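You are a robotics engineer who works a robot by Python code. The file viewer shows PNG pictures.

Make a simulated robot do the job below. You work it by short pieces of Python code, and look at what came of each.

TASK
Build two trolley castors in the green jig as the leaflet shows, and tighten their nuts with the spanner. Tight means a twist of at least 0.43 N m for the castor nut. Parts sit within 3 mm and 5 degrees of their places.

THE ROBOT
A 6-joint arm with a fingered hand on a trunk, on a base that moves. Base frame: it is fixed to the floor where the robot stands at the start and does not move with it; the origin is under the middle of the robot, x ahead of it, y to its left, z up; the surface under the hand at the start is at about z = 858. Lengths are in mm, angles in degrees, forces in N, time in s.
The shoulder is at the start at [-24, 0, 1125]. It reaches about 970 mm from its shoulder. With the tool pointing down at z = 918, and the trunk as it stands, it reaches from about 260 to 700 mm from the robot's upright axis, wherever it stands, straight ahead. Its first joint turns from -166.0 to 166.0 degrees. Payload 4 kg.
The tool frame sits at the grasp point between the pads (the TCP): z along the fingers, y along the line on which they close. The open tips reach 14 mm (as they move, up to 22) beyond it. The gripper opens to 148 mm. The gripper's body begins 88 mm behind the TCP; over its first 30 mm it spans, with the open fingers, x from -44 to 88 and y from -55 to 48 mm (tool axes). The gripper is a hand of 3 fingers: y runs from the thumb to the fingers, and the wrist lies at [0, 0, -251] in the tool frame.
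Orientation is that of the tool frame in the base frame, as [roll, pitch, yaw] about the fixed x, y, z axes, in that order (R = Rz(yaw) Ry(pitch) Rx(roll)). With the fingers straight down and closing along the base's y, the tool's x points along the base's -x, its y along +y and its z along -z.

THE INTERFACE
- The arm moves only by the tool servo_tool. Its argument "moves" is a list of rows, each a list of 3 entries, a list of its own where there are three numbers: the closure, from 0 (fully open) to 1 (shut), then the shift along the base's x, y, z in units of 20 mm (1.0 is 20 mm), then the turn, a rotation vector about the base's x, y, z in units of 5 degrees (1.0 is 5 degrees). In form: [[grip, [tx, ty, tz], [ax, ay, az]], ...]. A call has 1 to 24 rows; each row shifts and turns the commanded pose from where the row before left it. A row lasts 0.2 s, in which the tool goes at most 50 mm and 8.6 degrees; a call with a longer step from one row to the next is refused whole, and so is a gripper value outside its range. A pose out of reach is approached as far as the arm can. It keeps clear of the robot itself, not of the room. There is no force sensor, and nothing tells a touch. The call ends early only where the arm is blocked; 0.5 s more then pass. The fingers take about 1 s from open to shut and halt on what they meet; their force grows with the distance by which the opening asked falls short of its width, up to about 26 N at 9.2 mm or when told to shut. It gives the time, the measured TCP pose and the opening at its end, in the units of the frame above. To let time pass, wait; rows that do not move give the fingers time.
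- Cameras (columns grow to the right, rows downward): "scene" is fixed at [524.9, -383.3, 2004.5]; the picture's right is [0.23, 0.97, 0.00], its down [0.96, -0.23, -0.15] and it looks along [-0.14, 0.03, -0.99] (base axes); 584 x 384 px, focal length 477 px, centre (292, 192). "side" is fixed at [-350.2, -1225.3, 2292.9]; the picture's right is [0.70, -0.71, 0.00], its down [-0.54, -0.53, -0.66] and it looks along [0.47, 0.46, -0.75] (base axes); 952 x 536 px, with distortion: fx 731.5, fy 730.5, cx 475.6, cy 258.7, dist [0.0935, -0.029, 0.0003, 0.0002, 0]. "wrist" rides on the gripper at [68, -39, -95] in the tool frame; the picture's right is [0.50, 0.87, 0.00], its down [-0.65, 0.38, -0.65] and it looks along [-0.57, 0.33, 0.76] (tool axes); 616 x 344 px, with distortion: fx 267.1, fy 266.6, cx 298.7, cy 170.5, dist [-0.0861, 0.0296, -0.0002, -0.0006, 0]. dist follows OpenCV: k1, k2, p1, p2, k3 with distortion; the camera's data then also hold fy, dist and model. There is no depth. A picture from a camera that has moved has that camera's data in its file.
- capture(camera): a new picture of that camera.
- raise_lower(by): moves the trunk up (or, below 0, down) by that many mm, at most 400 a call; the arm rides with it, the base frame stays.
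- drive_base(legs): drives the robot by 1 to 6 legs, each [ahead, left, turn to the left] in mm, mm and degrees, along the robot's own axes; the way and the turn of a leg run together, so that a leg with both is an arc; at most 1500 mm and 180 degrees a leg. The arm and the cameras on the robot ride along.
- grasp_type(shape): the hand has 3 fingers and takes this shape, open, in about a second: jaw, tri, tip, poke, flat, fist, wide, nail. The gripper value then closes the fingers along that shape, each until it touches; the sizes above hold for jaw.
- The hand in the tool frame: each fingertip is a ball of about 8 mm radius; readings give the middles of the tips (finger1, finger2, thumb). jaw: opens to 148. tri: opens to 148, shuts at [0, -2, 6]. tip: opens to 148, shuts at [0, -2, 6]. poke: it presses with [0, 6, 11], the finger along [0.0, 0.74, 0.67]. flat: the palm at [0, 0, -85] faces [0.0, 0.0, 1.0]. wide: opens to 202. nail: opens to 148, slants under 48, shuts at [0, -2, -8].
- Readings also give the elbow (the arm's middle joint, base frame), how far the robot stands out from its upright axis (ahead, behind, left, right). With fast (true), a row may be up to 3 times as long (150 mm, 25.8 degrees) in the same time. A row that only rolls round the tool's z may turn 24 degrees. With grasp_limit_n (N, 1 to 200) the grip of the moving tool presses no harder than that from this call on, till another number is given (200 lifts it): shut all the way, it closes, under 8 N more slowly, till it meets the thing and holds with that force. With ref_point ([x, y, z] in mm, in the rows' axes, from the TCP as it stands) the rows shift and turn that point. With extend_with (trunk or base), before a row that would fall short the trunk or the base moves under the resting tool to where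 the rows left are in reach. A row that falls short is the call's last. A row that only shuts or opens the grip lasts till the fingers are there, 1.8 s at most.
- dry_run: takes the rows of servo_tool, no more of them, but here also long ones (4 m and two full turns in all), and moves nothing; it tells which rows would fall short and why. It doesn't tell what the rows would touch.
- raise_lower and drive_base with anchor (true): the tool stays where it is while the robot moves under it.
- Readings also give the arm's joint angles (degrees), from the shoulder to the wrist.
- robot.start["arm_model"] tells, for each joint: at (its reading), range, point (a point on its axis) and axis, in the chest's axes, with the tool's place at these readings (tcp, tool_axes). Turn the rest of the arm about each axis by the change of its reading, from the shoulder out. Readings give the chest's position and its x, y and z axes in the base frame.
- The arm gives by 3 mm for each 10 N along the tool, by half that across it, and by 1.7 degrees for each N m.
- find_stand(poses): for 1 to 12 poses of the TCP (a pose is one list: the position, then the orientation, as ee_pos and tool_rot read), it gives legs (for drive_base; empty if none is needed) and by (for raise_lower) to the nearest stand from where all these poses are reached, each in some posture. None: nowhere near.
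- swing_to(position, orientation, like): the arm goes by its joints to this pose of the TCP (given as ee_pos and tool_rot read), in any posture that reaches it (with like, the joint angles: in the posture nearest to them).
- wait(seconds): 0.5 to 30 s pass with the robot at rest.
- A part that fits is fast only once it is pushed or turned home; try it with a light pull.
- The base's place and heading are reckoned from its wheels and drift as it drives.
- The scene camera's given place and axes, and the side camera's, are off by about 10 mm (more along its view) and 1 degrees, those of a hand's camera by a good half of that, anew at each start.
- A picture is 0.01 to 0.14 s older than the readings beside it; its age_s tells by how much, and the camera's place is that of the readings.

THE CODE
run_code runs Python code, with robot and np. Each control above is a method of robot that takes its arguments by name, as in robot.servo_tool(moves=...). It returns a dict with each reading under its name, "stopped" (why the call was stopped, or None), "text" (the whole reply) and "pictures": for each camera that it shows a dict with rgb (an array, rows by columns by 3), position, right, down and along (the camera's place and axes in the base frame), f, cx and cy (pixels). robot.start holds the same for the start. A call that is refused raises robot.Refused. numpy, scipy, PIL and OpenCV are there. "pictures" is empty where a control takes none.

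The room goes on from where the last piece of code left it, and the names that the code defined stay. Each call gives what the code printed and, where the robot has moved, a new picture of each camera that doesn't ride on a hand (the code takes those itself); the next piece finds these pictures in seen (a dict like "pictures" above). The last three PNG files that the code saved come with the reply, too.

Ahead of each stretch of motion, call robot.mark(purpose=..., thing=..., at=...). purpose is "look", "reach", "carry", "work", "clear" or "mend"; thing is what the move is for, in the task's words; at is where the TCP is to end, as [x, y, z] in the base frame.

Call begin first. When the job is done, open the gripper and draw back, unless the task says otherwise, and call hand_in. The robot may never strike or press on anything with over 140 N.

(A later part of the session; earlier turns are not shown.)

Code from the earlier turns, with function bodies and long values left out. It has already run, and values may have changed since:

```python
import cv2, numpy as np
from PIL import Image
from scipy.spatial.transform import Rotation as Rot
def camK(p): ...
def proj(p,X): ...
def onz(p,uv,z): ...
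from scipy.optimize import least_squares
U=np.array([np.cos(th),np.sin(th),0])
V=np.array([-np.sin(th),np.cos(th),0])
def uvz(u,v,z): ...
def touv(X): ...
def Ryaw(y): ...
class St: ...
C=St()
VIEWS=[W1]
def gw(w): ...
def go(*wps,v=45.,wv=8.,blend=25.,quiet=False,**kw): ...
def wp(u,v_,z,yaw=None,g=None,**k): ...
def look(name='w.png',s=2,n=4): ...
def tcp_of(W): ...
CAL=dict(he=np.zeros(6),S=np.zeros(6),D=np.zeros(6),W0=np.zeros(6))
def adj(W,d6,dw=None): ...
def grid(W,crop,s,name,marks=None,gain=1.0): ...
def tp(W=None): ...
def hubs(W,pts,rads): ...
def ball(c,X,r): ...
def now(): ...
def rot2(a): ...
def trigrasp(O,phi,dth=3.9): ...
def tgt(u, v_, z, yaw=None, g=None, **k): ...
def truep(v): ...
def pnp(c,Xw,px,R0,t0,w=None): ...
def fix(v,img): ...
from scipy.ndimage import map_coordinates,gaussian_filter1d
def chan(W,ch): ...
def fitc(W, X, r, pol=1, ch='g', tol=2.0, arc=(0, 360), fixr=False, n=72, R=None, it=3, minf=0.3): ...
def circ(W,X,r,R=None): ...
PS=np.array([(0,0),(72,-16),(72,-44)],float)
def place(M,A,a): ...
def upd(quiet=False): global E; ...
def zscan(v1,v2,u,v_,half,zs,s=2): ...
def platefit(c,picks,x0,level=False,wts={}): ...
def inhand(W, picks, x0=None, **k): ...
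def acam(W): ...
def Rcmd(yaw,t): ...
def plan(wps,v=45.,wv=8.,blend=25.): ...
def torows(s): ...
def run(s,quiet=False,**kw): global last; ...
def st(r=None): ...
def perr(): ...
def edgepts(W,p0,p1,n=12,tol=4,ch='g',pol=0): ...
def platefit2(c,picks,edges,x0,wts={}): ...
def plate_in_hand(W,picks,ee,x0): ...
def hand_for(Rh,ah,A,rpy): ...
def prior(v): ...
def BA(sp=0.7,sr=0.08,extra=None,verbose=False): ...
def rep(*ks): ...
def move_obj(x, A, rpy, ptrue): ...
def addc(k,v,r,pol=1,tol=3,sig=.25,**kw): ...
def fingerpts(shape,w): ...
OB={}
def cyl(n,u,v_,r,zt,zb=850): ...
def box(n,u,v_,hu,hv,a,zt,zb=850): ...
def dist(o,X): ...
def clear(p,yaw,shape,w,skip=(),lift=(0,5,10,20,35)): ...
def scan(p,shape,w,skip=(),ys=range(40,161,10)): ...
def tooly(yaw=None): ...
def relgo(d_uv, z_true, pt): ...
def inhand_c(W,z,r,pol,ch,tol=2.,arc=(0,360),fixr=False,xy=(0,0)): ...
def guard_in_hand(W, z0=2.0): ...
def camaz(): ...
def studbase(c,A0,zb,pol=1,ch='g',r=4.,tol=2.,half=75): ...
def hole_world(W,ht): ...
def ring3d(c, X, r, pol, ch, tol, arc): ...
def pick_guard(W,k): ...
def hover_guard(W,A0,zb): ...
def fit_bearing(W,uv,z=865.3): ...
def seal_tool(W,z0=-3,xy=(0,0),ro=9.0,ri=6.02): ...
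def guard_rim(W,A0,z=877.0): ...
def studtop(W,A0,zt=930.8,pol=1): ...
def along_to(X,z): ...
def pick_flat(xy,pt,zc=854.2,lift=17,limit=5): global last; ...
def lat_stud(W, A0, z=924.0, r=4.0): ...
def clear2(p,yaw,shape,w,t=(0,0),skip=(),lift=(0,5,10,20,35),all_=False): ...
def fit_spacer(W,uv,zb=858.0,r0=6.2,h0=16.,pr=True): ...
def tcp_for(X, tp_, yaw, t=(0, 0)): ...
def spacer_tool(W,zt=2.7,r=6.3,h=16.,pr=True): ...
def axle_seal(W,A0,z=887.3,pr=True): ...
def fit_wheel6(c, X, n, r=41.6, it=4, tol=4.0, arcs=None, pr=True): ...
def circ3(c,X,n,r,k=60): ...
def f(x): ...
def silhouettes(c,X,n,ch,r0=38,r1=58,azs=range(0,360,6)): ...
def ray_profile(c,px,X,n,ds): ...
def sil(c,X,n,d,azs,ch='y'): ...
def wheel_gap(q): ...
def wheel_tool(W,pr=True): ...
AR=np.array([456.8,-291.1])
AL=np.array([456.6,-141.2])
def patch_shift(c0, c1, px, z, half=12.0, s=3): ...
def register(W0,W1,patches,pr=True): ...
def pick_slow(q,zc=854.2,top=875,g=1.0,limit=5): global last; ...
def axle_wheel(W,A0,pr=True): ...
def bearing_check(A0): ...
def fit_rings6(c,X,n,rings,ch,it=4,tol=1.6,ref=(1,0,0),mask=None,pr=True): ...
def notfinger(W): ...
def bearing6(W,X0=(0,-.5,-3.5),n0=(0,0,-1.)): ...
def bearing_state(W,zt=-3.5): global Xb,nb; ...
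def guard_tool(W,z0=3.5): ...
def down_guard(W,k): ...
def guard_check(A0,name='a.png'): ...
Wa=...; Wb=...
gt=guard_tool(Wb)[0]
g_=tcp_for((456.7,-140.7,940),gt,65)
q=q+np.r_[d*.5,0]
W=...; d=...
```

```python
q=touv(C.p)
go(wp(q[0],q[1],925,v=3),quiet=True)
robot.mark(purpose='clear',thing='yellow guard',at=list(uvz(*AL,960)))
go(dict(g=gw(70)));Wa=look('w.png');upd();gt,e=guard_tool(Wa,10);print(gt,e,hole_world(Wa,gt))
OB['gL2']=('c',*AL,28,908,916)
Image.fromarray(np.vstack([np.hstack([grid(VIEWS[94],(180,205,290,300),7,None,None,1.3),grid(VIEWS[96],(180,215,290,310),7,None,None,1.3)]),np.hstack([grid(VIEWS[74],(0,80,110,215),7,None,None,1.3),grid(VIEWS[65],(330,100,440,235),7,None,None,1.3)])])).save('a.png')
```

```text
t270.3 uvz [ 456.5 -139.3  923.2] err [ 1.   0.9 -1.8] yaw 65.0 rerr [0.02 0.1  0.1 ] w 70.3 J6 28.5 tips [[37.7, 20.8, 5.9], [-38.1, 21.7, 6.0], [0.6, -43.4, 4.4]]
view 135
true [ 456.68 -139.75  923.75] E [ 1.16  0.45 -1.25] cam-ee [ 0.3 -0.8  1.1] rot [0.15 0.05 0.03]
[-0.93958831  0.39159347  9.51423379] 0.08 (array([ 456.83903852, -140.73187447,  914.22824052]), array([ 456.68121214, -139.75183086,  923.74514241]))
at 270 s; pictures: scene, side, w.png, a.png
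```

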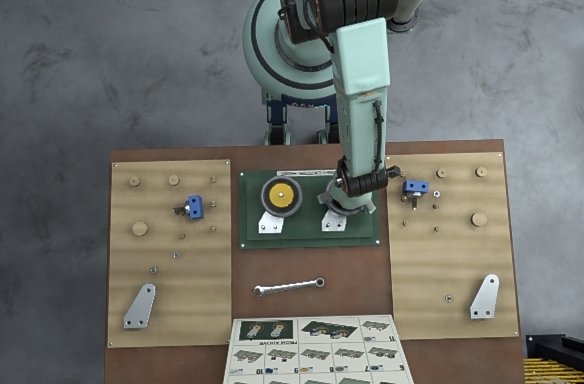

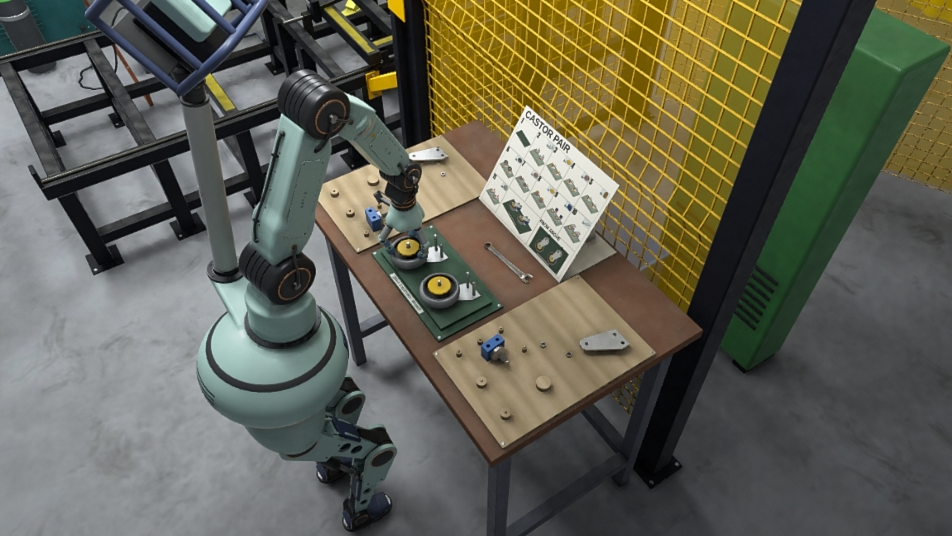

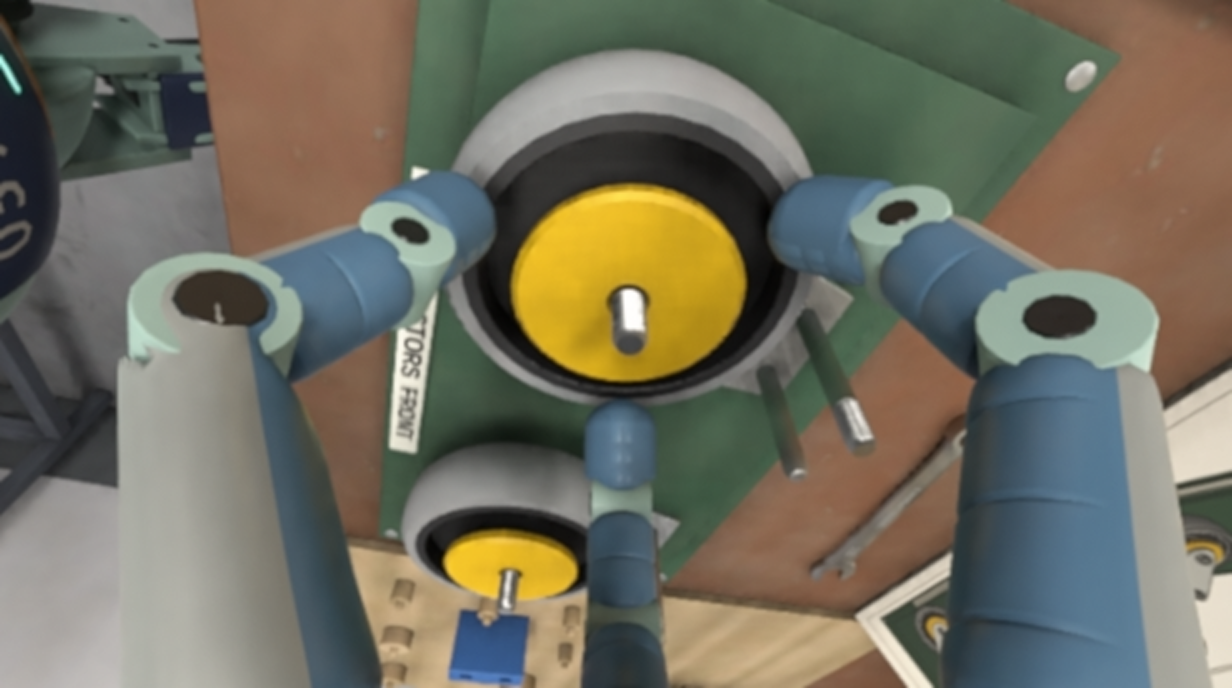

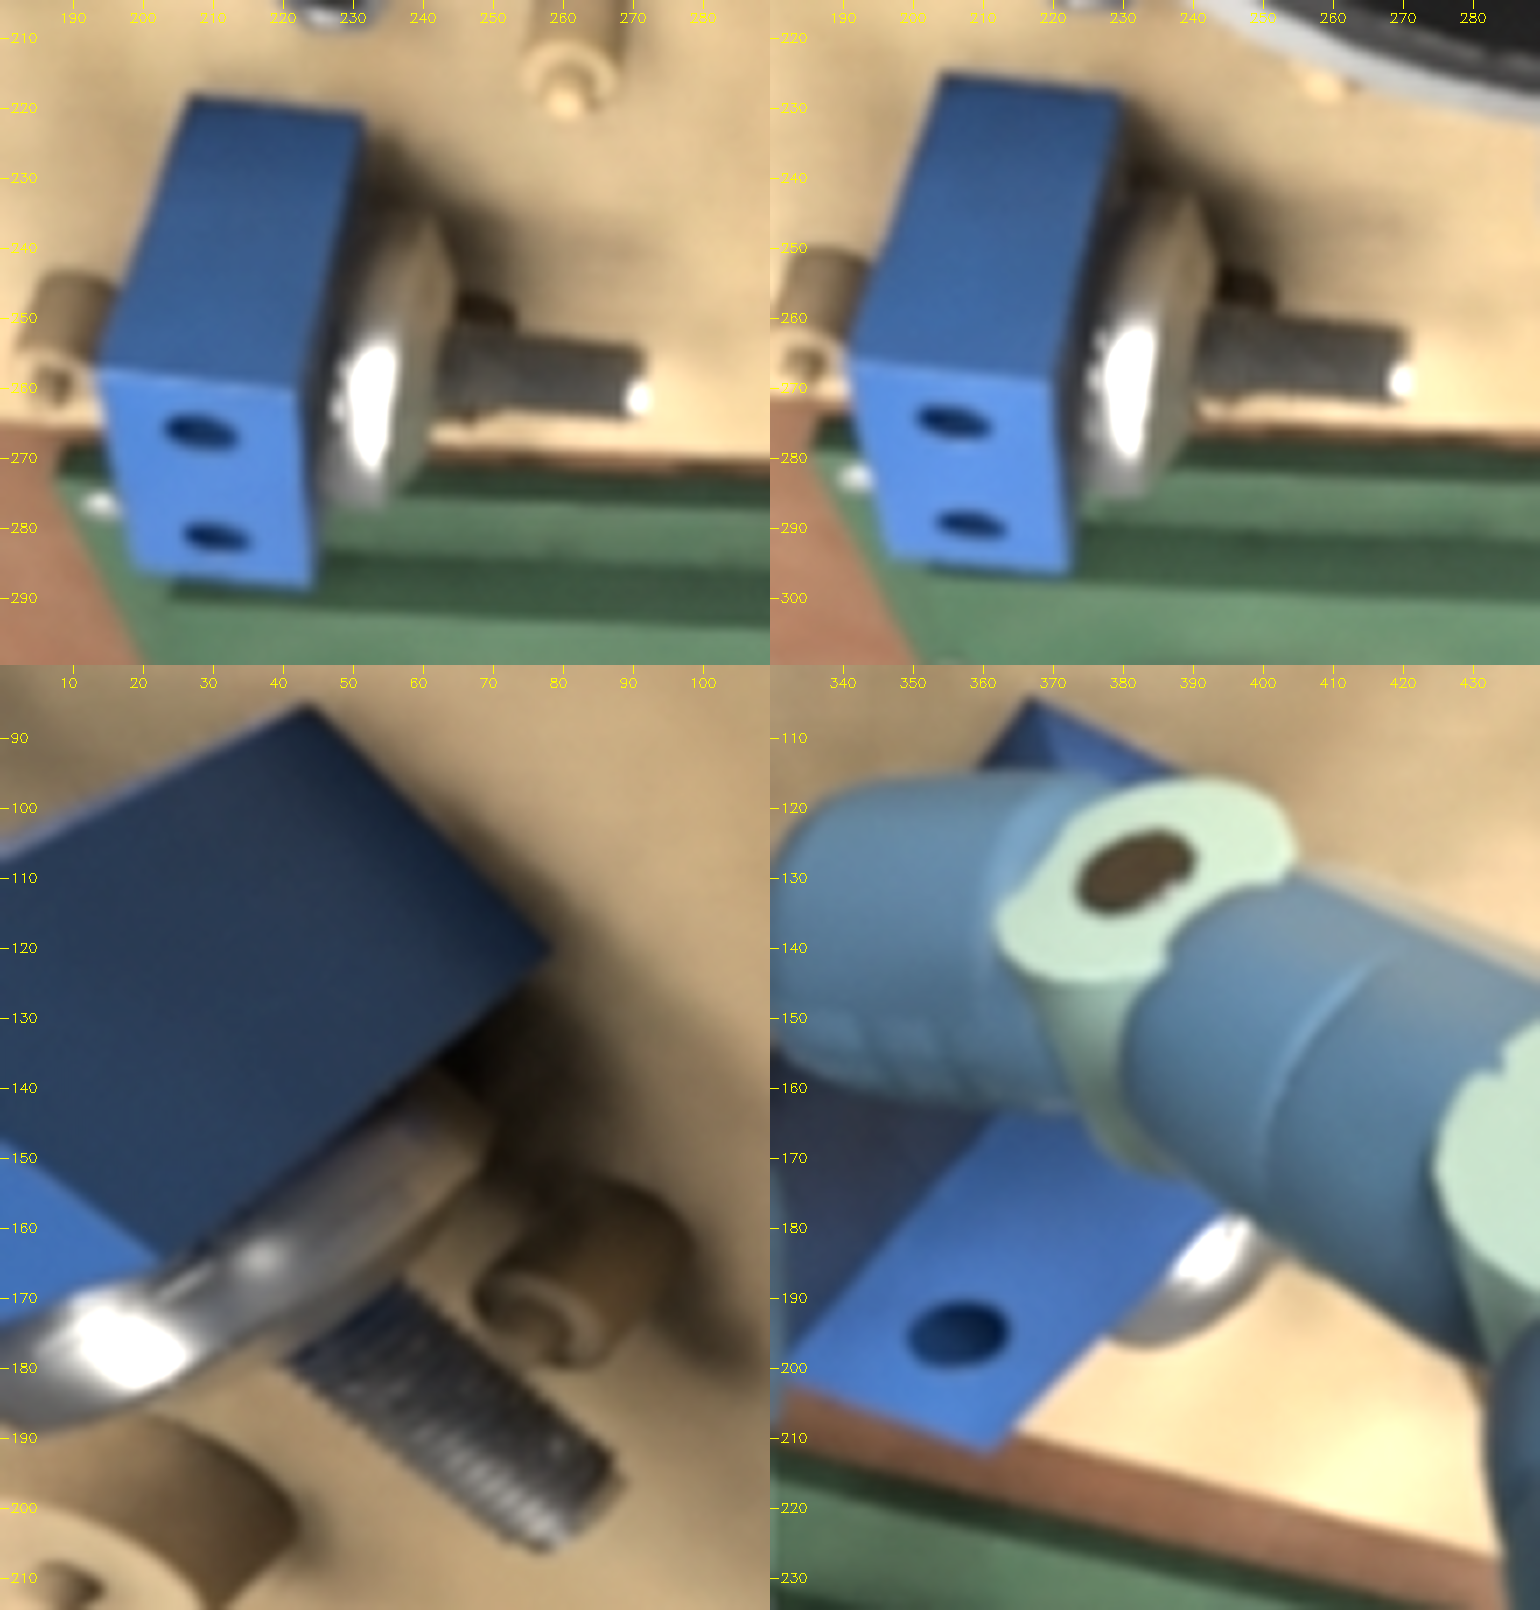

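```python
obsB={94:{'bnb':(206.5,218),'bnd':(231.7,221),'tnb':(193.5,257),'tnd':(222.3,260),'tfb':(198.5,286.5),'tfd':(225,289),'hn':(208.3,266.3),'hf':(210.5,281.3)},
 96:{'bnb':(204,224.7),'bnd':(229.5,227.7),'tnb':(190.7,265.7),'tnd':(219.8,268.8),'tfb':(196.3,294),'tfd':(222.8,296.6),'hn':(205.8,274.8),'hf':(208.3,289.5)},
 65:{'bnb':(367,103.7),'bfb':(326.5,159),'tfb':(331.3,202.5),'tfd':(361.3,212.5),'hf':(356.6,195.3)},
 31:{'bnb':(243,143.5),'tnb':(231.2,186),'tnd':(232.7,212),'hn':(211.5,198.5),'hf':(164.8,194.3)}}
def bpt(k,d):
    a,b1,b2,h=d
    if k[0]=='h':return np.array([0,14 if k[1]=='n' else -14,0.])
    return np.array([-b1 if k[2]=='b' else b2,a if k[1]=='n' else -a,0 if k[0]=='t' else -h])
def bworld(P,pose):
    P=np.atleast_2d(P);q=P[:,:2]@rot2(pose[3]).T+pose[:2];return np.array([uvz(x,y,z) for (x,y),z in zip(q,P[:,2]+pose[2])])
def f(x):
    o=[]
    for j,(v,ob_) in enumerate(obsB.items()):
        c=acam(VIEWS[v])[0];dp=x[8+3*j:11+3*j]
        for k,px in ob_.items(): o+=list((proj(c,bworld(bpt(k,x[4:8]),x[:4])[0]+dp)-px)/.3)
    return np.r_[o,x[8:]/.8]
s=least_squares(f,np.r_[442,28,900,-6,26,12,12,42,np.zeros(12)],loss='soft_l1');print(s.x.round(2),np.abs(s.fun).mean())
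BD=s.x[4:8];PBL=s.x[:4].copy();c=acam(VIEWS[94])[0];dp=s.x[8:11]
t=np.linspace(0,2*np.pi,60)
def ringb(sx,r,zc):return np.c_[np.full(60,sx),r*np.cos(t),zc+r*np.sin(t)]
mk=[proj(c,bworld(ringb(sx,r,-BD[3]/2),PBL)+dp) for sx,r in((BD[2],19),(BD[2]+10,19),(BD[2]+15,11),(BD[2]+42,5))]
c2=acam(VIEWS[65])[0];mk2=[proj(c2,bworld(ringb(sx,r,-BD[3]/2),PBL)+s.x[14:17]) for sx,r in((BD[2],19),(BD[2]+10,19))]
Image.fromarray(np.hstack([grid(VIEWS[94],(180,205,290,300),7,None,mk,1.3),grid(VIEWS[64],(330,130,440,225),7,None,mk2,1.3)])).save('a.png')
```

```text
[ 4.4216e+02  2.8780e+01  8.9938e+02 -6.1300e+00  2.6270e+01  1.1370e+01
  1.2240e+01  4.1320e+01  2.3000e-01 -1.4000e-01  2.0000e-02 -5.4000e-01
  3.1000e-01  1.4000e-01  7.0000e-02 -7.0000e-02  4.5000e-01  1.6000e-01
 -8.0000e-02 -7.6000e-01] 0.8849445732458789
at 270 s; pictures: a.png
```

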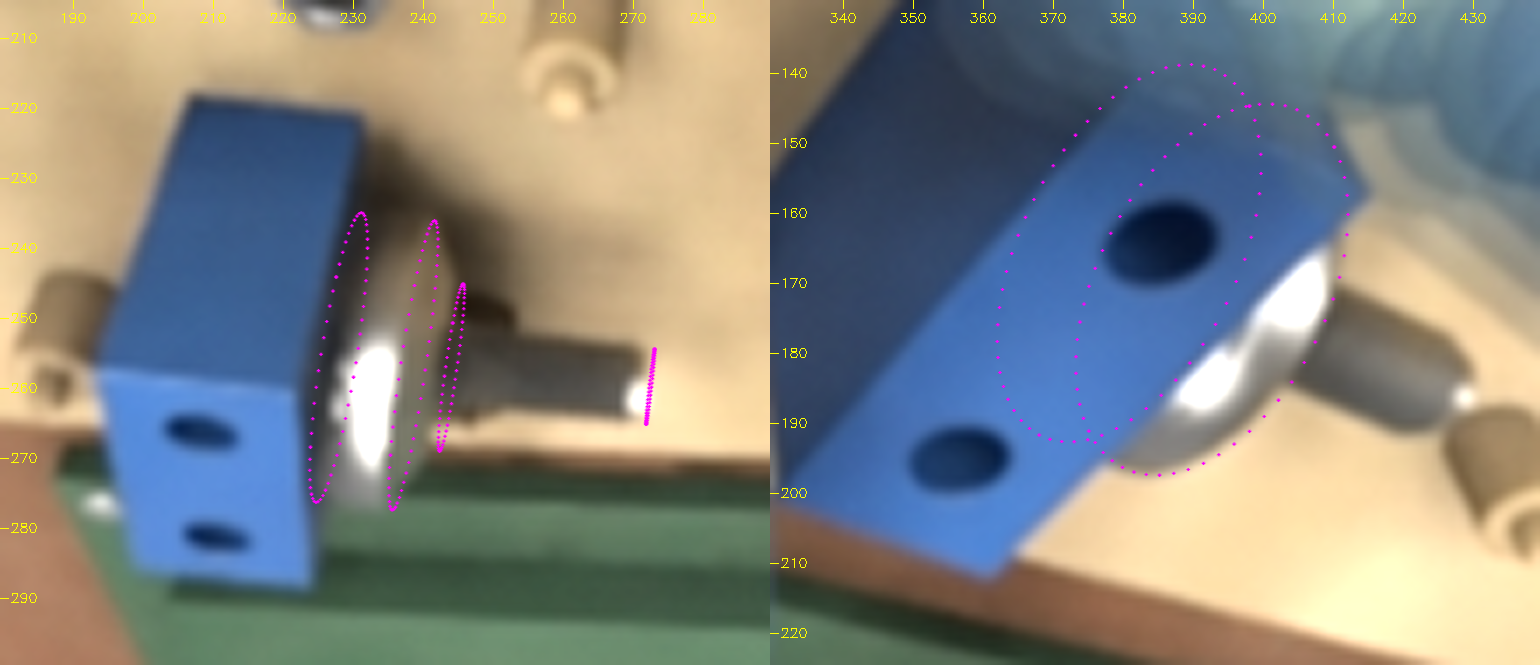

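```python
def anchor(W,A0,z=908.4):
    # camera shifted so that the wheel's rim lies at its nominal place
    c,p_,R_=acam(W);X,n=fit_wheel6(c,uvz(*A0,z),[0,0,1.],tol=3,pr=False);d=uvz(*A0,z)-X
    p0,_=tcp_of(W);return adj(W,CAL['he'],np.r_[(p_-p0)+d,0,0,0]),p_+d,R_,touv(d),touv(n)
tiles=[]
for v,A0 in ((135,AL),(107,AL),(127,AR),(119,AR)):
    c,p_,R_,d,n=anchor(VIEWS[v],A0);print(v,d.round(2),n.round(3))
    mk=[circ(c,uvz(*(A0+[72,-16]),930.7),3.1)[::3],circ(c,uvz(*(A0+[72,-16]),873.3),4)[::3],circ(c,uvz(*(A0+[72,-44]),921.5),3)[::3],circ(c,uvz(*(A0+[72,-44]),873.3),4)[::3],circ(c,uvz(*A0,930.7),3.1)[::3]]
    q=proj(c,uvz(*(A0+[72,-30]),902)).round().astype(int)
    tiles.append(grid(VIEWS[v],(q[0]-55,q[1]-55,q[0]+55,q[1]+60),7,None,mk,1.3))
Image.fromarray(np.vstack([np.hstack(tiles[:2]),np.hstack(tiles[2:])])).save('a.png');print(PS)
```

```text
135 [-0.34 -1.67 -0.13] [-0.001  0.     1.   ]
107 [ 0.15 -0.97 -0.43] [-0.003  0.001  1.   ]
127 [ 0.51 -0.11  0.14] [0. 0. 1.]
119 [-0.07 -0.11 -0.01] [0.002 0.005 1.   ]
[[  0.   0.]
 [ 72. -16.]
 [ 72. -44.]]
at 270 s; pictures: a.png
```

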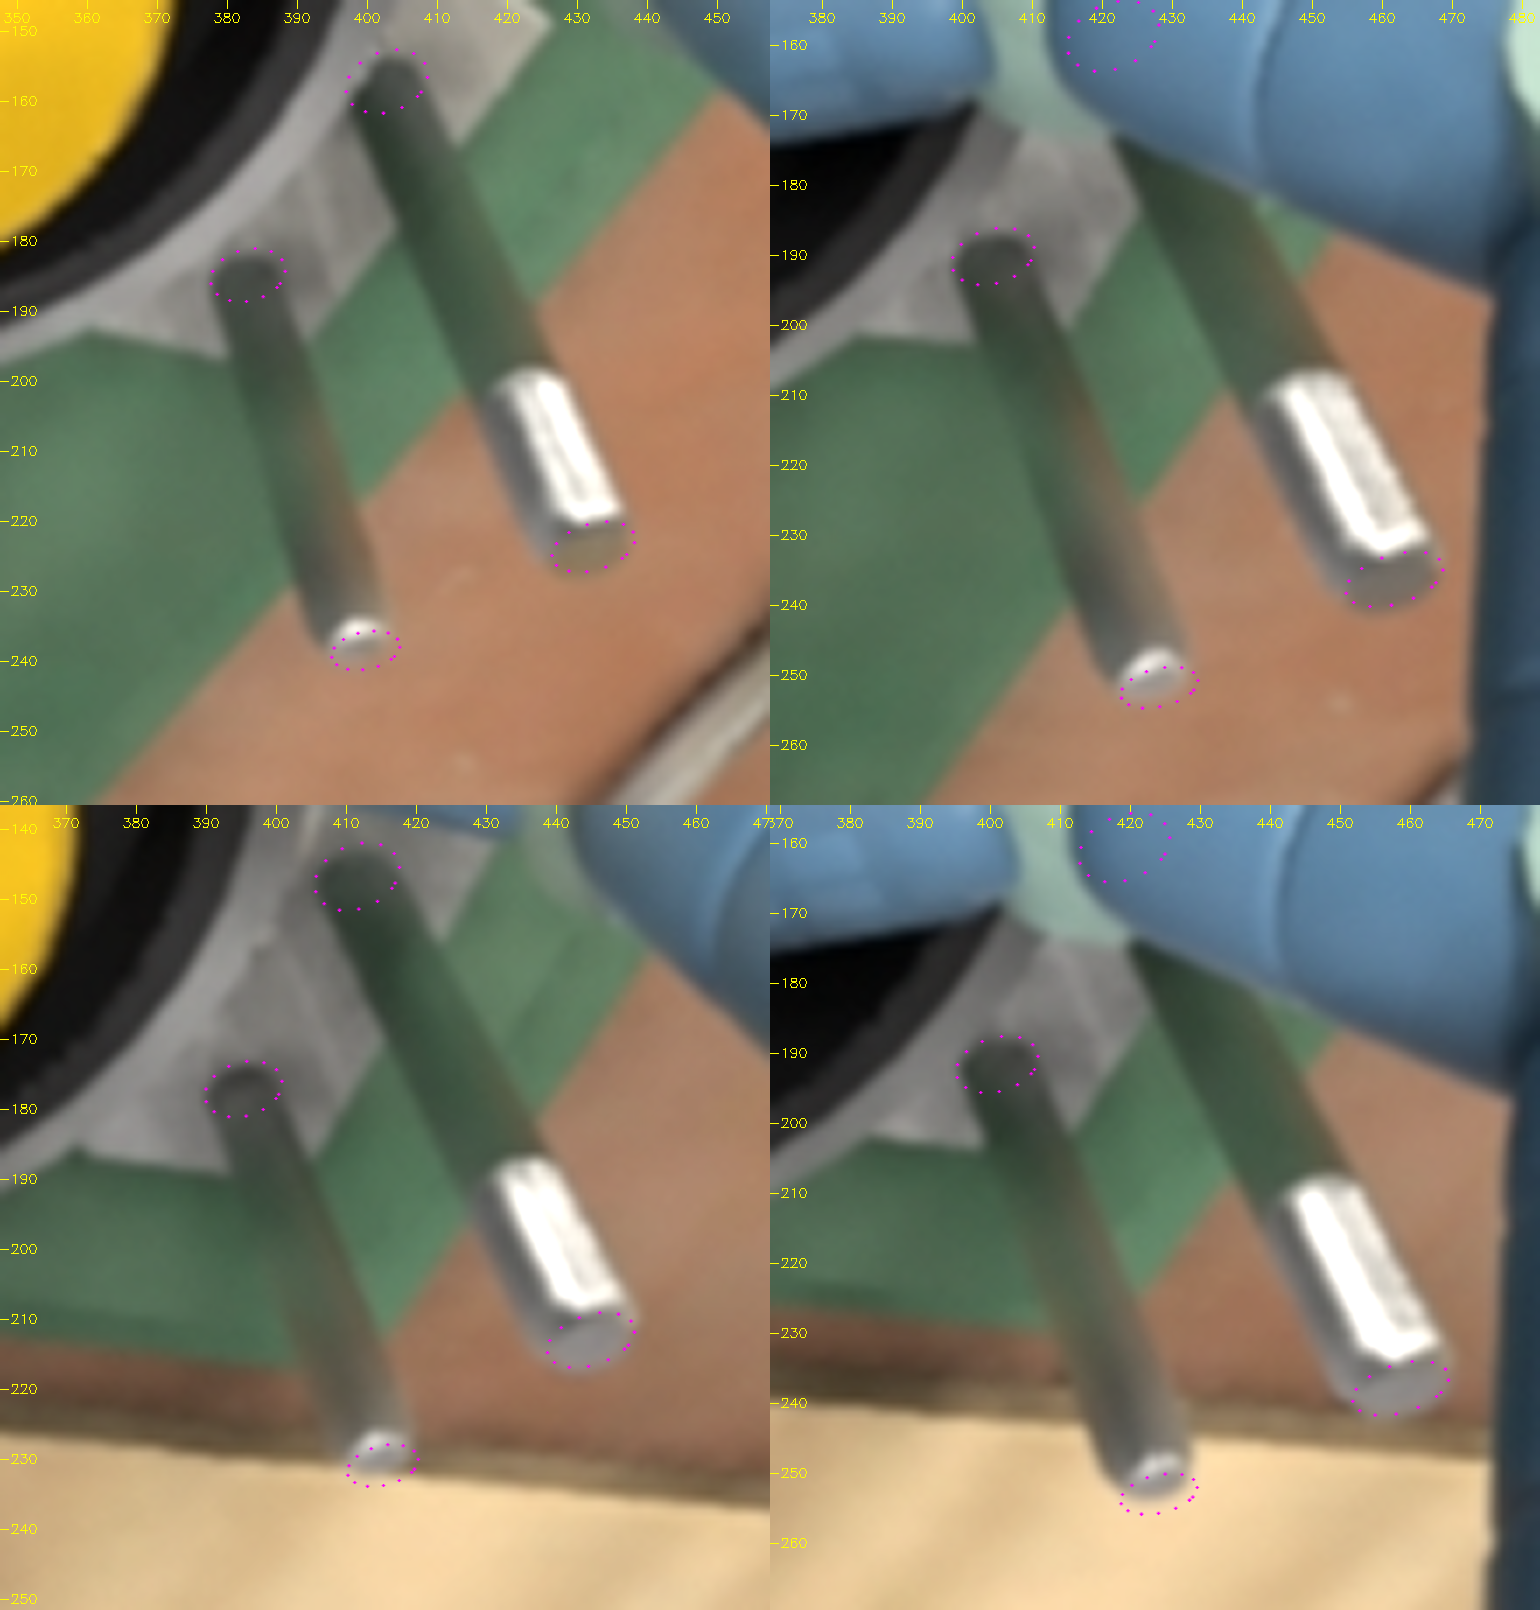

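```python
def block_edges(Cb):
    # model edge points (block frame) seen from the camera at Cb
    a,b1,b2,h=26.25,11.6,12.0,41.3;E_=[]
    def seg(p,q,n=14): 
        p=np.array(p,float);q=np.array(q,float);t=np.linspace(.06,.94,n)[:,None];E_.append((p+(q-p)*t,np.tile((q-p)/np.linalg.norm(q-p),(n,1))))
    cs=[(-b1,-a),(b2,-a),(b2,a),(-b1,a)];nr=[(0,-1),(1,0),(0,1),(-1,0)]
    vis=[np.dot(nr[i],Cb[:2]-np.array(cs[i]))>1 for i in range(4)]
    for i in range(4):
        p,q=cs[i],cs[(i+1)%4];seg((*p,0),(*q,0),24 if i%2 else 12)
        if vis[i] and i!=1: seg((*p,-h),(*q,-h),24 if i%2 else 12)
        if vis[i] or vis[i-1]: seg((*p,0),(*p,-h),18)
    t=np.linspace(0,2*np.pi,25)[:-1]
    for y in(14,-14):E_.append((np.c_[4.4*np.cos(t),y+4.4*np.sin(t),0*t],np.c_[-np.sin(t),np.cos(t),0*t]))
    return np.vstack([e[0] for e in E_]),np.vstack([e[1] for e in E_])
def fit_model(c,O,R,edges,tols=(5,3,2,1.5,1.2),free=(1,1,1,1,1,1),mask=None,pr=True):
    img=c['rgb'].astype(np.float32);Cc=camK(c)[3];O=np.array(O,float);free=np.array(free,bool)
    for tol in tols:
        P,T=edges(R.T@(Cc-O));Pw=O+P@R.T;q=proj(c,Pw);tq=proj(c,Pw+.2*T@R.T)-q;tq/=np.linalg.norm(tq,axis=1)[:,None]+1e-9;nq=np.c_[-tq[:,1],tq[:,0]]
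        k=np.linspace(-tol,tol,41);S=q[:,None]+k[None,:,None]*nq[:,None]
        gr=np.sqrt(sum(gaussian_filter1d(map_coordinates(img[...,j],[S[...,1],S[...,0]],order=3,mode='nearest'),max(1,.35/(k[1]-k[0])),axis=1,order=1)**2 for j in range(3)))/(k[1]-k[0])
        i=gr.argmax(1);m=gr[np.arange(len(i)),i];ok=(i>1)&(i<39)&(m>7)&(q[:,0]>3)&(q[:,0]<img.shape[1]-4)&(q[:,1]>3)&(q[:,1]<img.shape[0]-4)
        if mask is not None: ok[ok]=mask(q[ok])
        tg=(q+k[i][:,None]*nq)[ok];nn=nq[ok];PP=P[ok]
        def mk(y):
            x=np.zeros(6);x[free]=y;return O+x[:3],Rot.from_rotvec(x[3:],degrees=True).as_matrix()@R
        def f(y):
            O2,R2=mk(y);return ((proj(c,O2+PP@R2.T)-tg)*nn).sum(1)
        s=least_squares(f,np.zeros(free.sum()),loss='cauchy',f_scale=.3*tol/1.5);O,R=mk(s.x)
    if pr:print('res',np.median(np.abs(s.fun)).round(2),(np.abs(s.fun)<.5).sum(),'/',len(P))
    P,T=edges(R.T@(Cc-O));return O,R,proj(c,O+P@R.T)
UVZ=np.c_[U,V,[0,0,1]]
def Rz_(a): return UVZ@Rot.from_euler('z',a,degrees=True).as_matrix()
def pose_txt(O,R):
    M=UVZ.T@R;return 'at %s heading %.2f tilt %s'%(touv(O).round(2),np.degrees(np.arctan2(M[1,0],M[0,0])),np.degrees([-M[1,2],M[0,2]]).round(2))
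q=touv(C.p)
robot.mark(purpose='reach',thing='blue block',at=list(uvz(448.7,28.1,901.3)))
go(wp(q[0],q[1],962,65,gw(70),v=22,b=12),wp(450,-20,965,71,gw(60),b=20),wp(447.5,27.3,945,72.1,gw(58),b=10),wp(447.5,27.3,920,72.1,gw(58),v=12))
W=look('w.png');upd();c,p_,R_=acam(W)
O,Rb,px=fit_model(c,uvz(*PBL[:3]),Rz_(PBL[3]),block_edges,tols=(4,3,2,1.5));print(pose_txt(O,Rb))
grid(W,(230,50,400,200),6,'a.png',[px],1.3);
```

```text
t272.4 uvz [448.9  26.4 919.6] err [ 1.4 -0.9 -0.4] yaw 72.1 rerr [ 0.   0.  -0.1] w 57.4 J6 49.7 tips [[32.2, 18.7, 6.1], [-31.6, 18.6, 5.4], [-0.8, -37.5, 6.3]]
view 136
true [449.49  26.75 918.79] E [ 1.99 -0.55 -1.21] cam-ee [ 1.1  0.8 -1.6] rot [ 0.05  0.09 -0.14]
res 0.18 184 / 210
at [441.99  27.97 899.64] heading -6.19 tilt [-0.14  0.53]
at 272 s; pictures: scene, side, w.png, a.png
```

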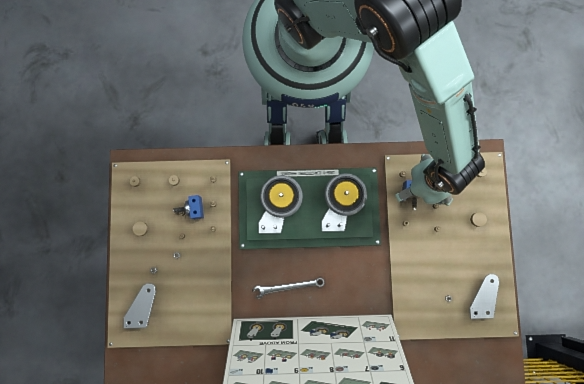

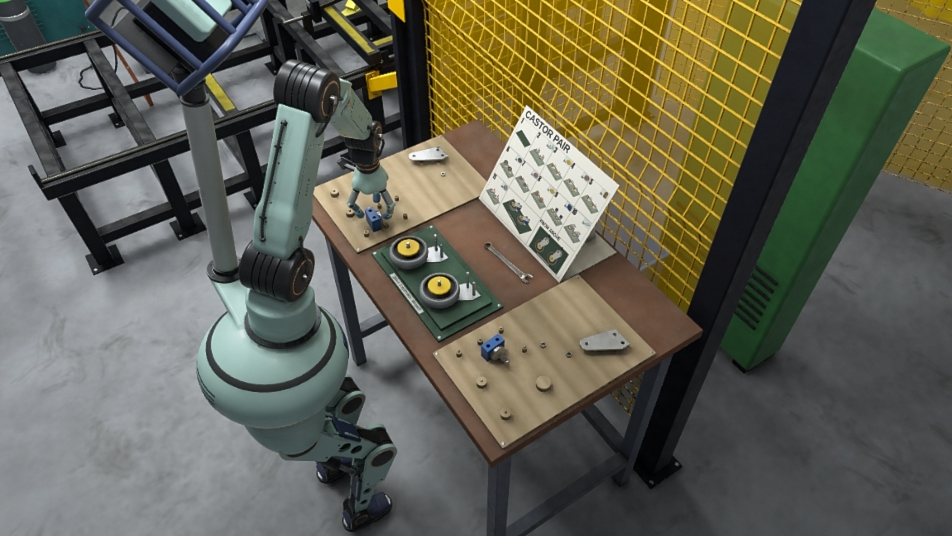

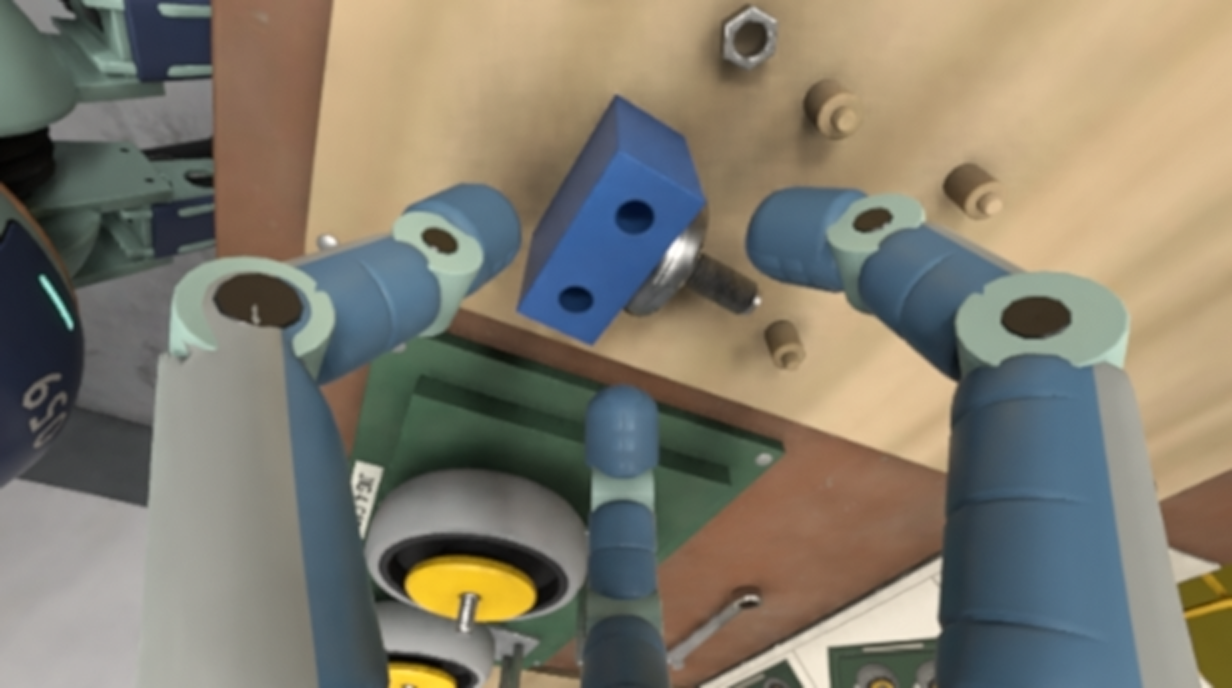

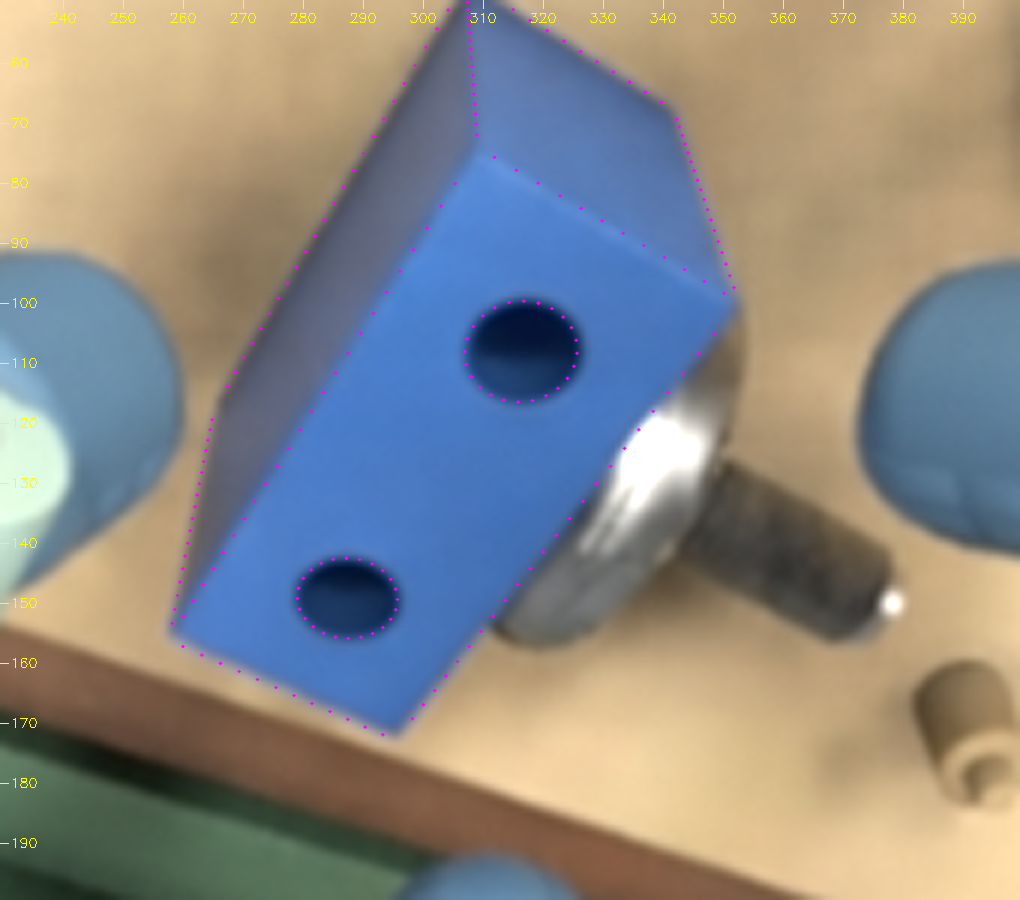

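```python
def block_tool(W,Ot,Rt,tols=(4,3,2,1.5),pr=True):
    c,p_,R_=acam(W);O,Rb,px=fit_model(c,p_+R_@Ot,R_@Rt,block_edges,tols=tols,pr=pr);Ot,Rt=R_.T@(O-p_),R_.T@Rb
    if pr:print('in tool',Ot.round(2),'|',pose_txt(O,Rb))
    return Ot,Rt,px,O,Rb
d=touv(O+Rb@[7.,0,0])[:2]-touv(p_)[:2];q=touv(C.p)+np.r_[d*.7,0]
go(wp(q[0],q[1],902,v=6),quiet=True);Wa=look(None);upd();c,p_,R_=acam(Wa)
Ot,Rt,px,O,Rb=block_tool(Wa,R_.T@(O-p_),R_.T@Rb)
if abs(Ot[0])<2.2 and abs(Ot[1]+7)<2.5 and 0<Ot[2]<3:
    go(dict(g=gw(25)));Wb=look(None);Ot,Rt,px2,O,Rb=block_tool(Wb,Ot,Rt)
    Image.fromarray(np.hstack([grid(W_,(230,60,400,220),4.5,None,[m],1.3) for W_,m in((Wa,px),(Wb,px2))])).save('a.png')
```

```text
view 137
true [448.09  28.64 901.47] E [ 0.97  1.02 -0.53] cam-ee [ 1.4  1.3 -1.9] rot [ 0.16  0.09 -0.15]
res 0.15 189 / 210
in tool [-0.21 -7.16  2.1 ] | at [440.94  29.23 899.39] heading -6.23 tilt [-0.08  0.51]
t274.8 uvz [449.8  27.7 902.2] err [2.7 0.1 0.2] yaw 72.1 rerr [ 0.09 -0.11 -0.1 ] w 30.9 J6 50.5 tips [[19.7, 13.6, 5.5], [-18.4, 12.1, 5.8], [0.3, -22.5, 5.1]]
view 138
res 0.2 166 / 210
in tool [-0.21 -4.59  1.69] | at [445.09  28.35 900.57] heading -6.33 tilt [0.27 5.56]
at 275 s; pictures: scene, side, a.png
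```

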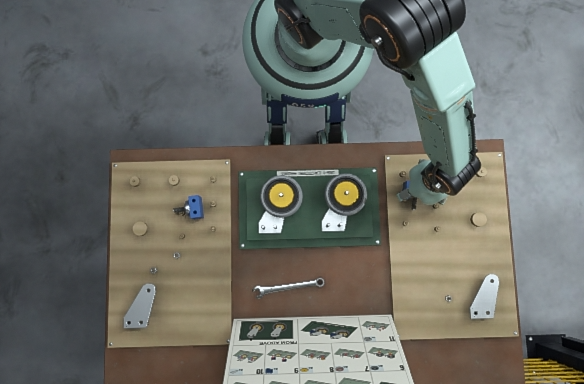

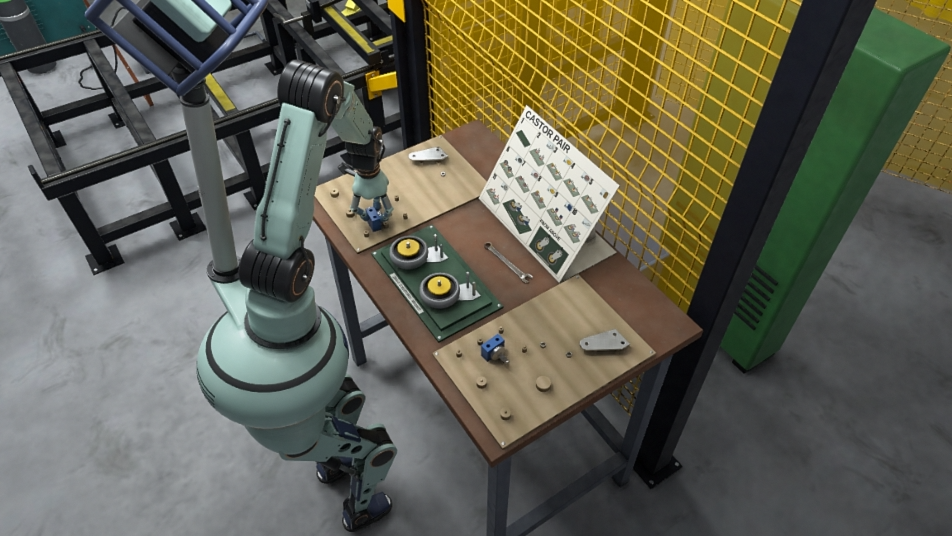

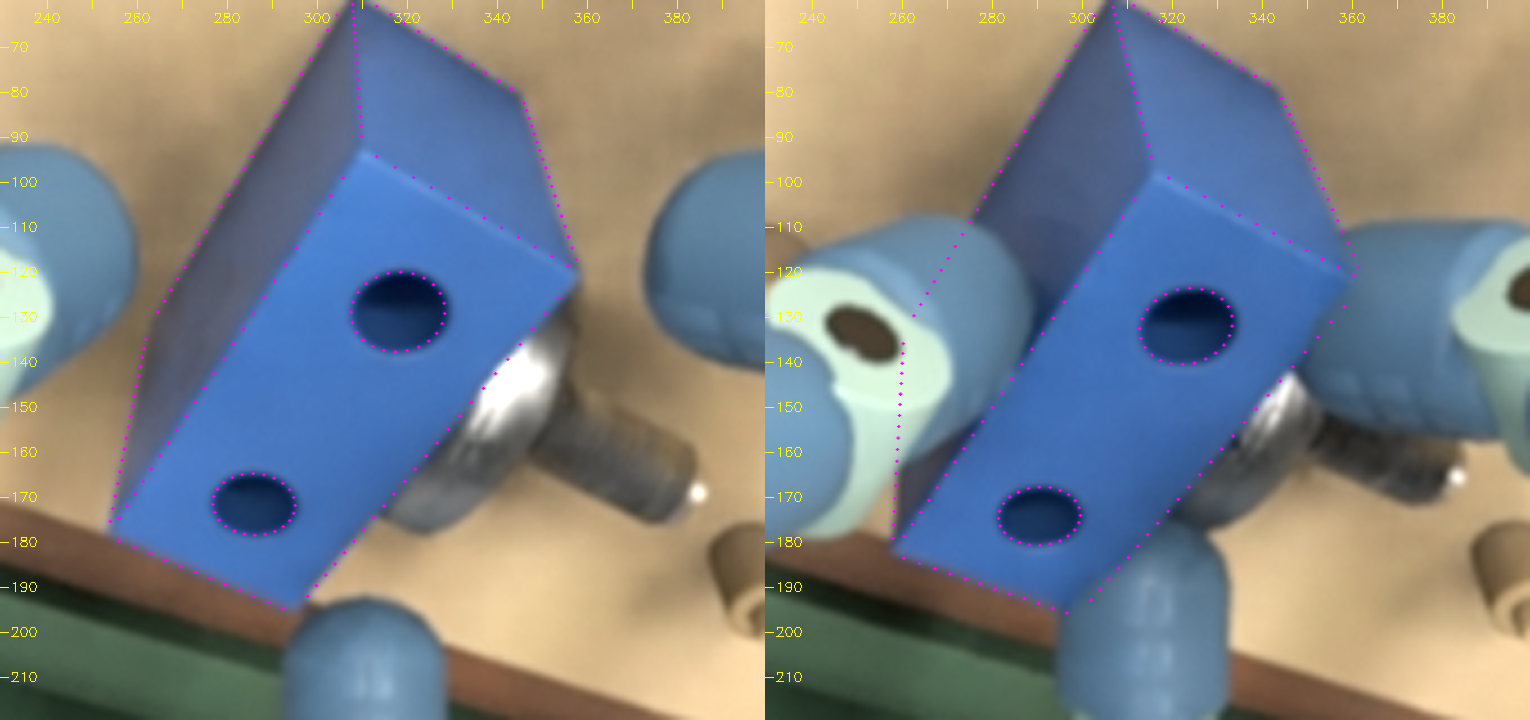

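```python
robot.mark(purpose='carry',thing='blue block',at=list(uvz(AL[0]+78,AL[1]-30,921)))
q=touv(C.p)
go(wp(q[0],q[1],908,v=3.5,b=.1),wp(q[0],q[1],925,v=8));Wb=look(None);Ot,Rt,px2,O,Rb=block_tool(Wb,Ot,Rt)
grid(Wb,(230,40,400,220),5,'a.png',[px2],1.3);
```

```text
t276.1 uvz [449.   28.1 925.2] err [1.9 0.5 0.2] yaw 72.1 rerr [ 0.   0.  -0.1] w 26.6 J6 49.8 tips [[7.8, 12.2, 1.4], [-6.8, 11.9, 2.3], [-0.1, -21.7, 6.3]]
view 139
res 0.21 140 / 210
in tool [-0.41 -4.17  6.18] | at [444.44  29.26 917.55] heading -5.85 tilt [ 1.05 15.19]
at 276 s; pictures: scene, side, a.png
```

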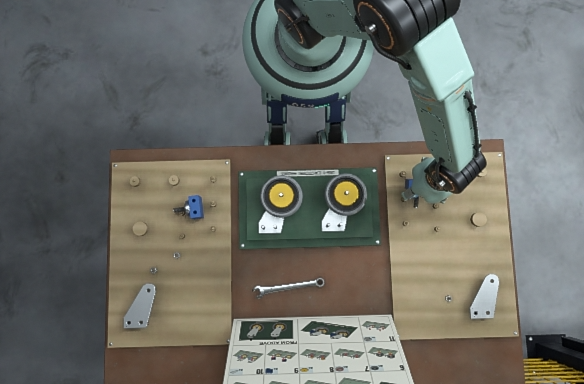

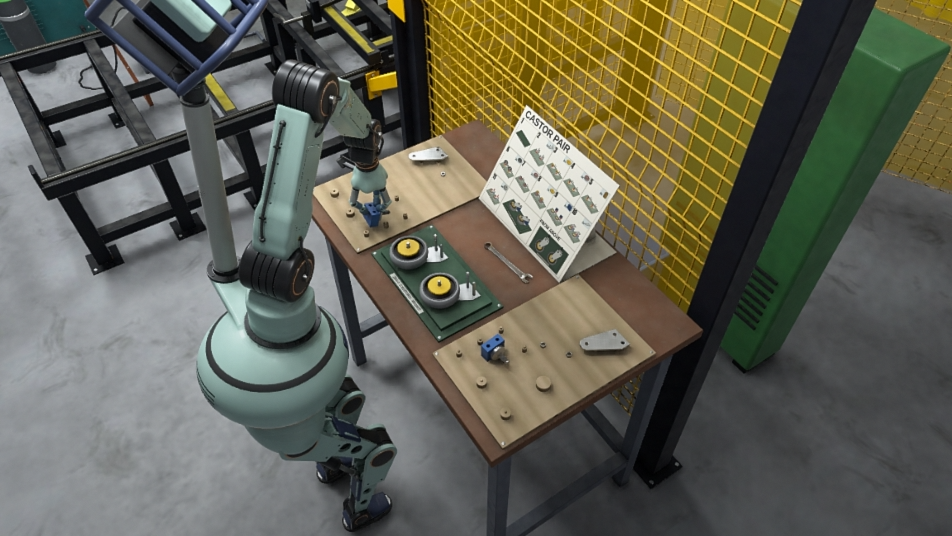

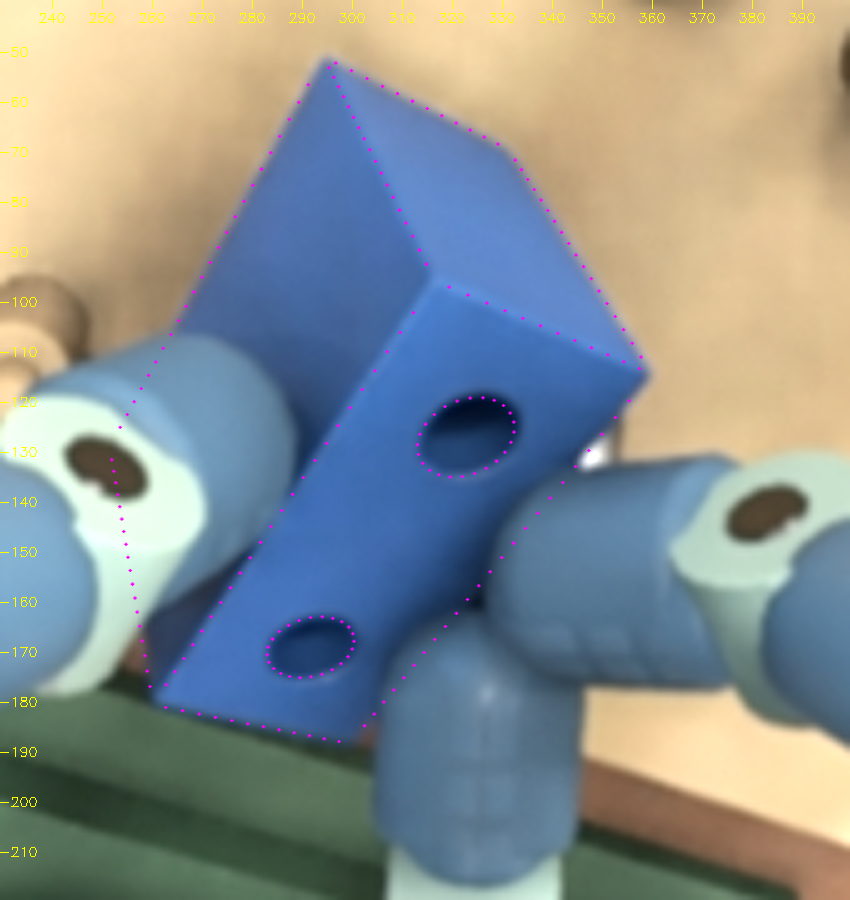

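```python
c6=acam(VIEWS[136])[0]
for nm,px,z in (('nut',(374.7,19.8),864.5),('pegA',(418,57),873),('pegB',(491.5,99),873),('pegC',(393.5,176.5),873)):print(nm,touv(onz(c6,np.array([px]),z)[0]).round(1))
print({k:OB[k][1:4] for k in OB if k.startswith('peg')})
def blk_body(pos,hd):
    P=[[s_,l_,z_] for s_ in(-11.6,0,12) for l_ in np.linspace(-26.25,26.25,8) for z_ in(-41,-30)]
    P+=[[s_,18.75*np.cos(a),-20.6+18.75*np.sin(a)] for s_ in(14,22) for a in np.radians(np.arange(180,361,15))]
    P+=[[s_,5*np.cos(a),-20.6+5*np.sin(a)] for s_ in np.arange(27,55,4) for a in np.radians(np.arange(180,361,45))]
    P=np.array(P);return np.c_[P[:,:2]@rot2(hd).T+pos,P[:,2]+899.6]
res=[];SK=('blL','blLs','blLf')
for du in range(-16,9,4):
  for dv in range(0,37,4):
    for hd in(-12,-6,0):
        pos=np.array([442+du,28+dv]);B=blk_body(pos,hd);cb=min((dist(o,B).min(),n) for n,o in OB.items() if n not in SK)
        G=np.r_[pos+10.2*rot2(hd)[:,0],883.8];cf=min(clear2(G,hd+78.25,'jaw',w,skip=SK,lift=(0,10)) for w in(40,56))
        res.append((round(min(cb[0],cf[0]),1),du,dv,hd,round(cb[0],1),cb[1],cf))
res.sort(reverse=True);print(*res[:12],sep='\n')
```

```text
nut [457.3  82.9 864.5]
pegA [484.9  78.6 873. ]
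pegB [539.7  79.  873. ]
pegC [524.9   5.2 873. ]
{'peg0': (406.3, 5.7, 6.8), 'peg1': (466, 3, 7), 'peg2': (526, 3, 6), 'peg3': (486, 77, 5.5), 'peg4': (541, 77, 5.5), 'peg5': (406.5, -454.5, 6.8), 'peg6': (467, -454, 7), 'peg7': (527, -455, 6), 'peg8': (487, -529, 5.5), 'peg9': (541, -529, 5.5)}
(4.4, -16, 20, -12, np.float64(10.7), 'nL2', (4.4, 'nL2'))
(4.2, -16, 16, -12, np.float64(8.5), 'peg0', (4.2, 'peg1'))
(4.0, -12, 32, -6, np.float64(5.0), 'nL2', (4.0, 'nL2'))
(4.0, -12, 28, 0, np.float64(6.4), 'nL2', (4.0, 'nL2'))
(4.0, -16, 32, -12, np.float64(4.9), 'y3p', (4.0, 'nL2'))
(4.0, -16, 28, 0, np.float64(5.9), 'y3p', (4.0, 'nL2'))
(4.0, -16, 28, -6, np.float64(6.4), 'y3p', (4.0, 'nL2'))
(4.0, -16, 28, -12, np.float64(6.8), 'nL2', (4.0, 'nL2'))
(4.0, -16, 24, -12, np.float64(8.4), 'nL2', (4.0, 'nL2'))
(3.8, -16, 24, -6, np.float64(9.8), 'y3p', (3.8, 'pin1'))
(3.7, -16, 12, -12, np.float64(4.6), 'peg0', (3.7, 'peg1'))
(3.6, -12, 28, -6, np.float64(5.0), 'nL2', (3.6, 'pin1'))
at 276 s; pictures: none, as the robot has not moved
```

```python
def decomp(Rh):
    up=touv(-Rh[:,2]);ang=np.degrees(np.arccos(np.clip(up[2],-1,1)));t=np.array([-up[1],up[0]])/(np.hypot(*up[:2])+1e-12)*ang
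    R0=(Rot.from_rotvec(t[0]*U+t[1]*V,degrees=True).inv()*Rot.from_matrix(Rh)*Ryaw(0).inv()).as_rotvec(degrees=True)
    return R0[2],t
def hand_pose(Ot,Rt,X,hd):
    Rh=Rz_(hd)@Rt.T;yaw,t=decomp(Rh);yaw=C.yaw+(yaw-C.yaw+180)%360-180;return np.array(X,float)-touv(Rh@Ot),yaw,t
print(decomp(Rcmd(C.yaw,np.array([3.,-4])).as_matrix()))
upd();P_,y_,t_=hand_pose(Ot,Rt,(430,58,904.5),-4);print(P_,y_,t_)
robot.mark(purpose='mend',thing='blue block',at=list(uvz(*P_)))
go(tgt(P_[0]+4,P_[1]-9,P_[2]+7,y_,t=t_*.8,b=4),tgt(*P_,y_,t=t_,v=5),v=9,wv=4)
W=look('w.png');upd();Ot,Rt,px2,O,Rb=block_tool(W,Ot,Rt,tols=(6,4,3,2,1.5))
grid(W,(230,40,400,220),5,'a.png',[px2],1.3);
```

```text
(np.float64(72.1), array([ 3., -4.]))
true [448.65  29.2  923.73] E [ 1.53  1.57 -1.27] cam-ee [-0.7  2.1 -2.9] rot [ 0.09  0.08 -0.21]
[432.4129093   58.13129885 911.56490777] 73.68784264703609 [ -0.50256126 -15.31798088]
t277.7 uvz [430.8  56.1 913.1] err [-0.1 -0.5  0.3] yaw 73.7 rerr [-0.08  0.32 -0.08] w 27.9 J6 97.8 tips [[10.5, 12.6, 1.5], [-9.1, 12.0, 1.8], [-0.1, -21.7, 6.3]]
view 140
true [431.4   56.98 912.96] E [0.52 0.42 0.12] cam-ee [ 1.2  1.8 -0.3] rot [-0.04  0.26 -0.08]
res 0.27 137 / 210
in tool [-0.69 -4.06  6.85] | at [429.22  56.55 905.29] heading -4.67 tilt [1.25 2.37]
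at 278 s; pictures: scene, side, w.png, a.png
```

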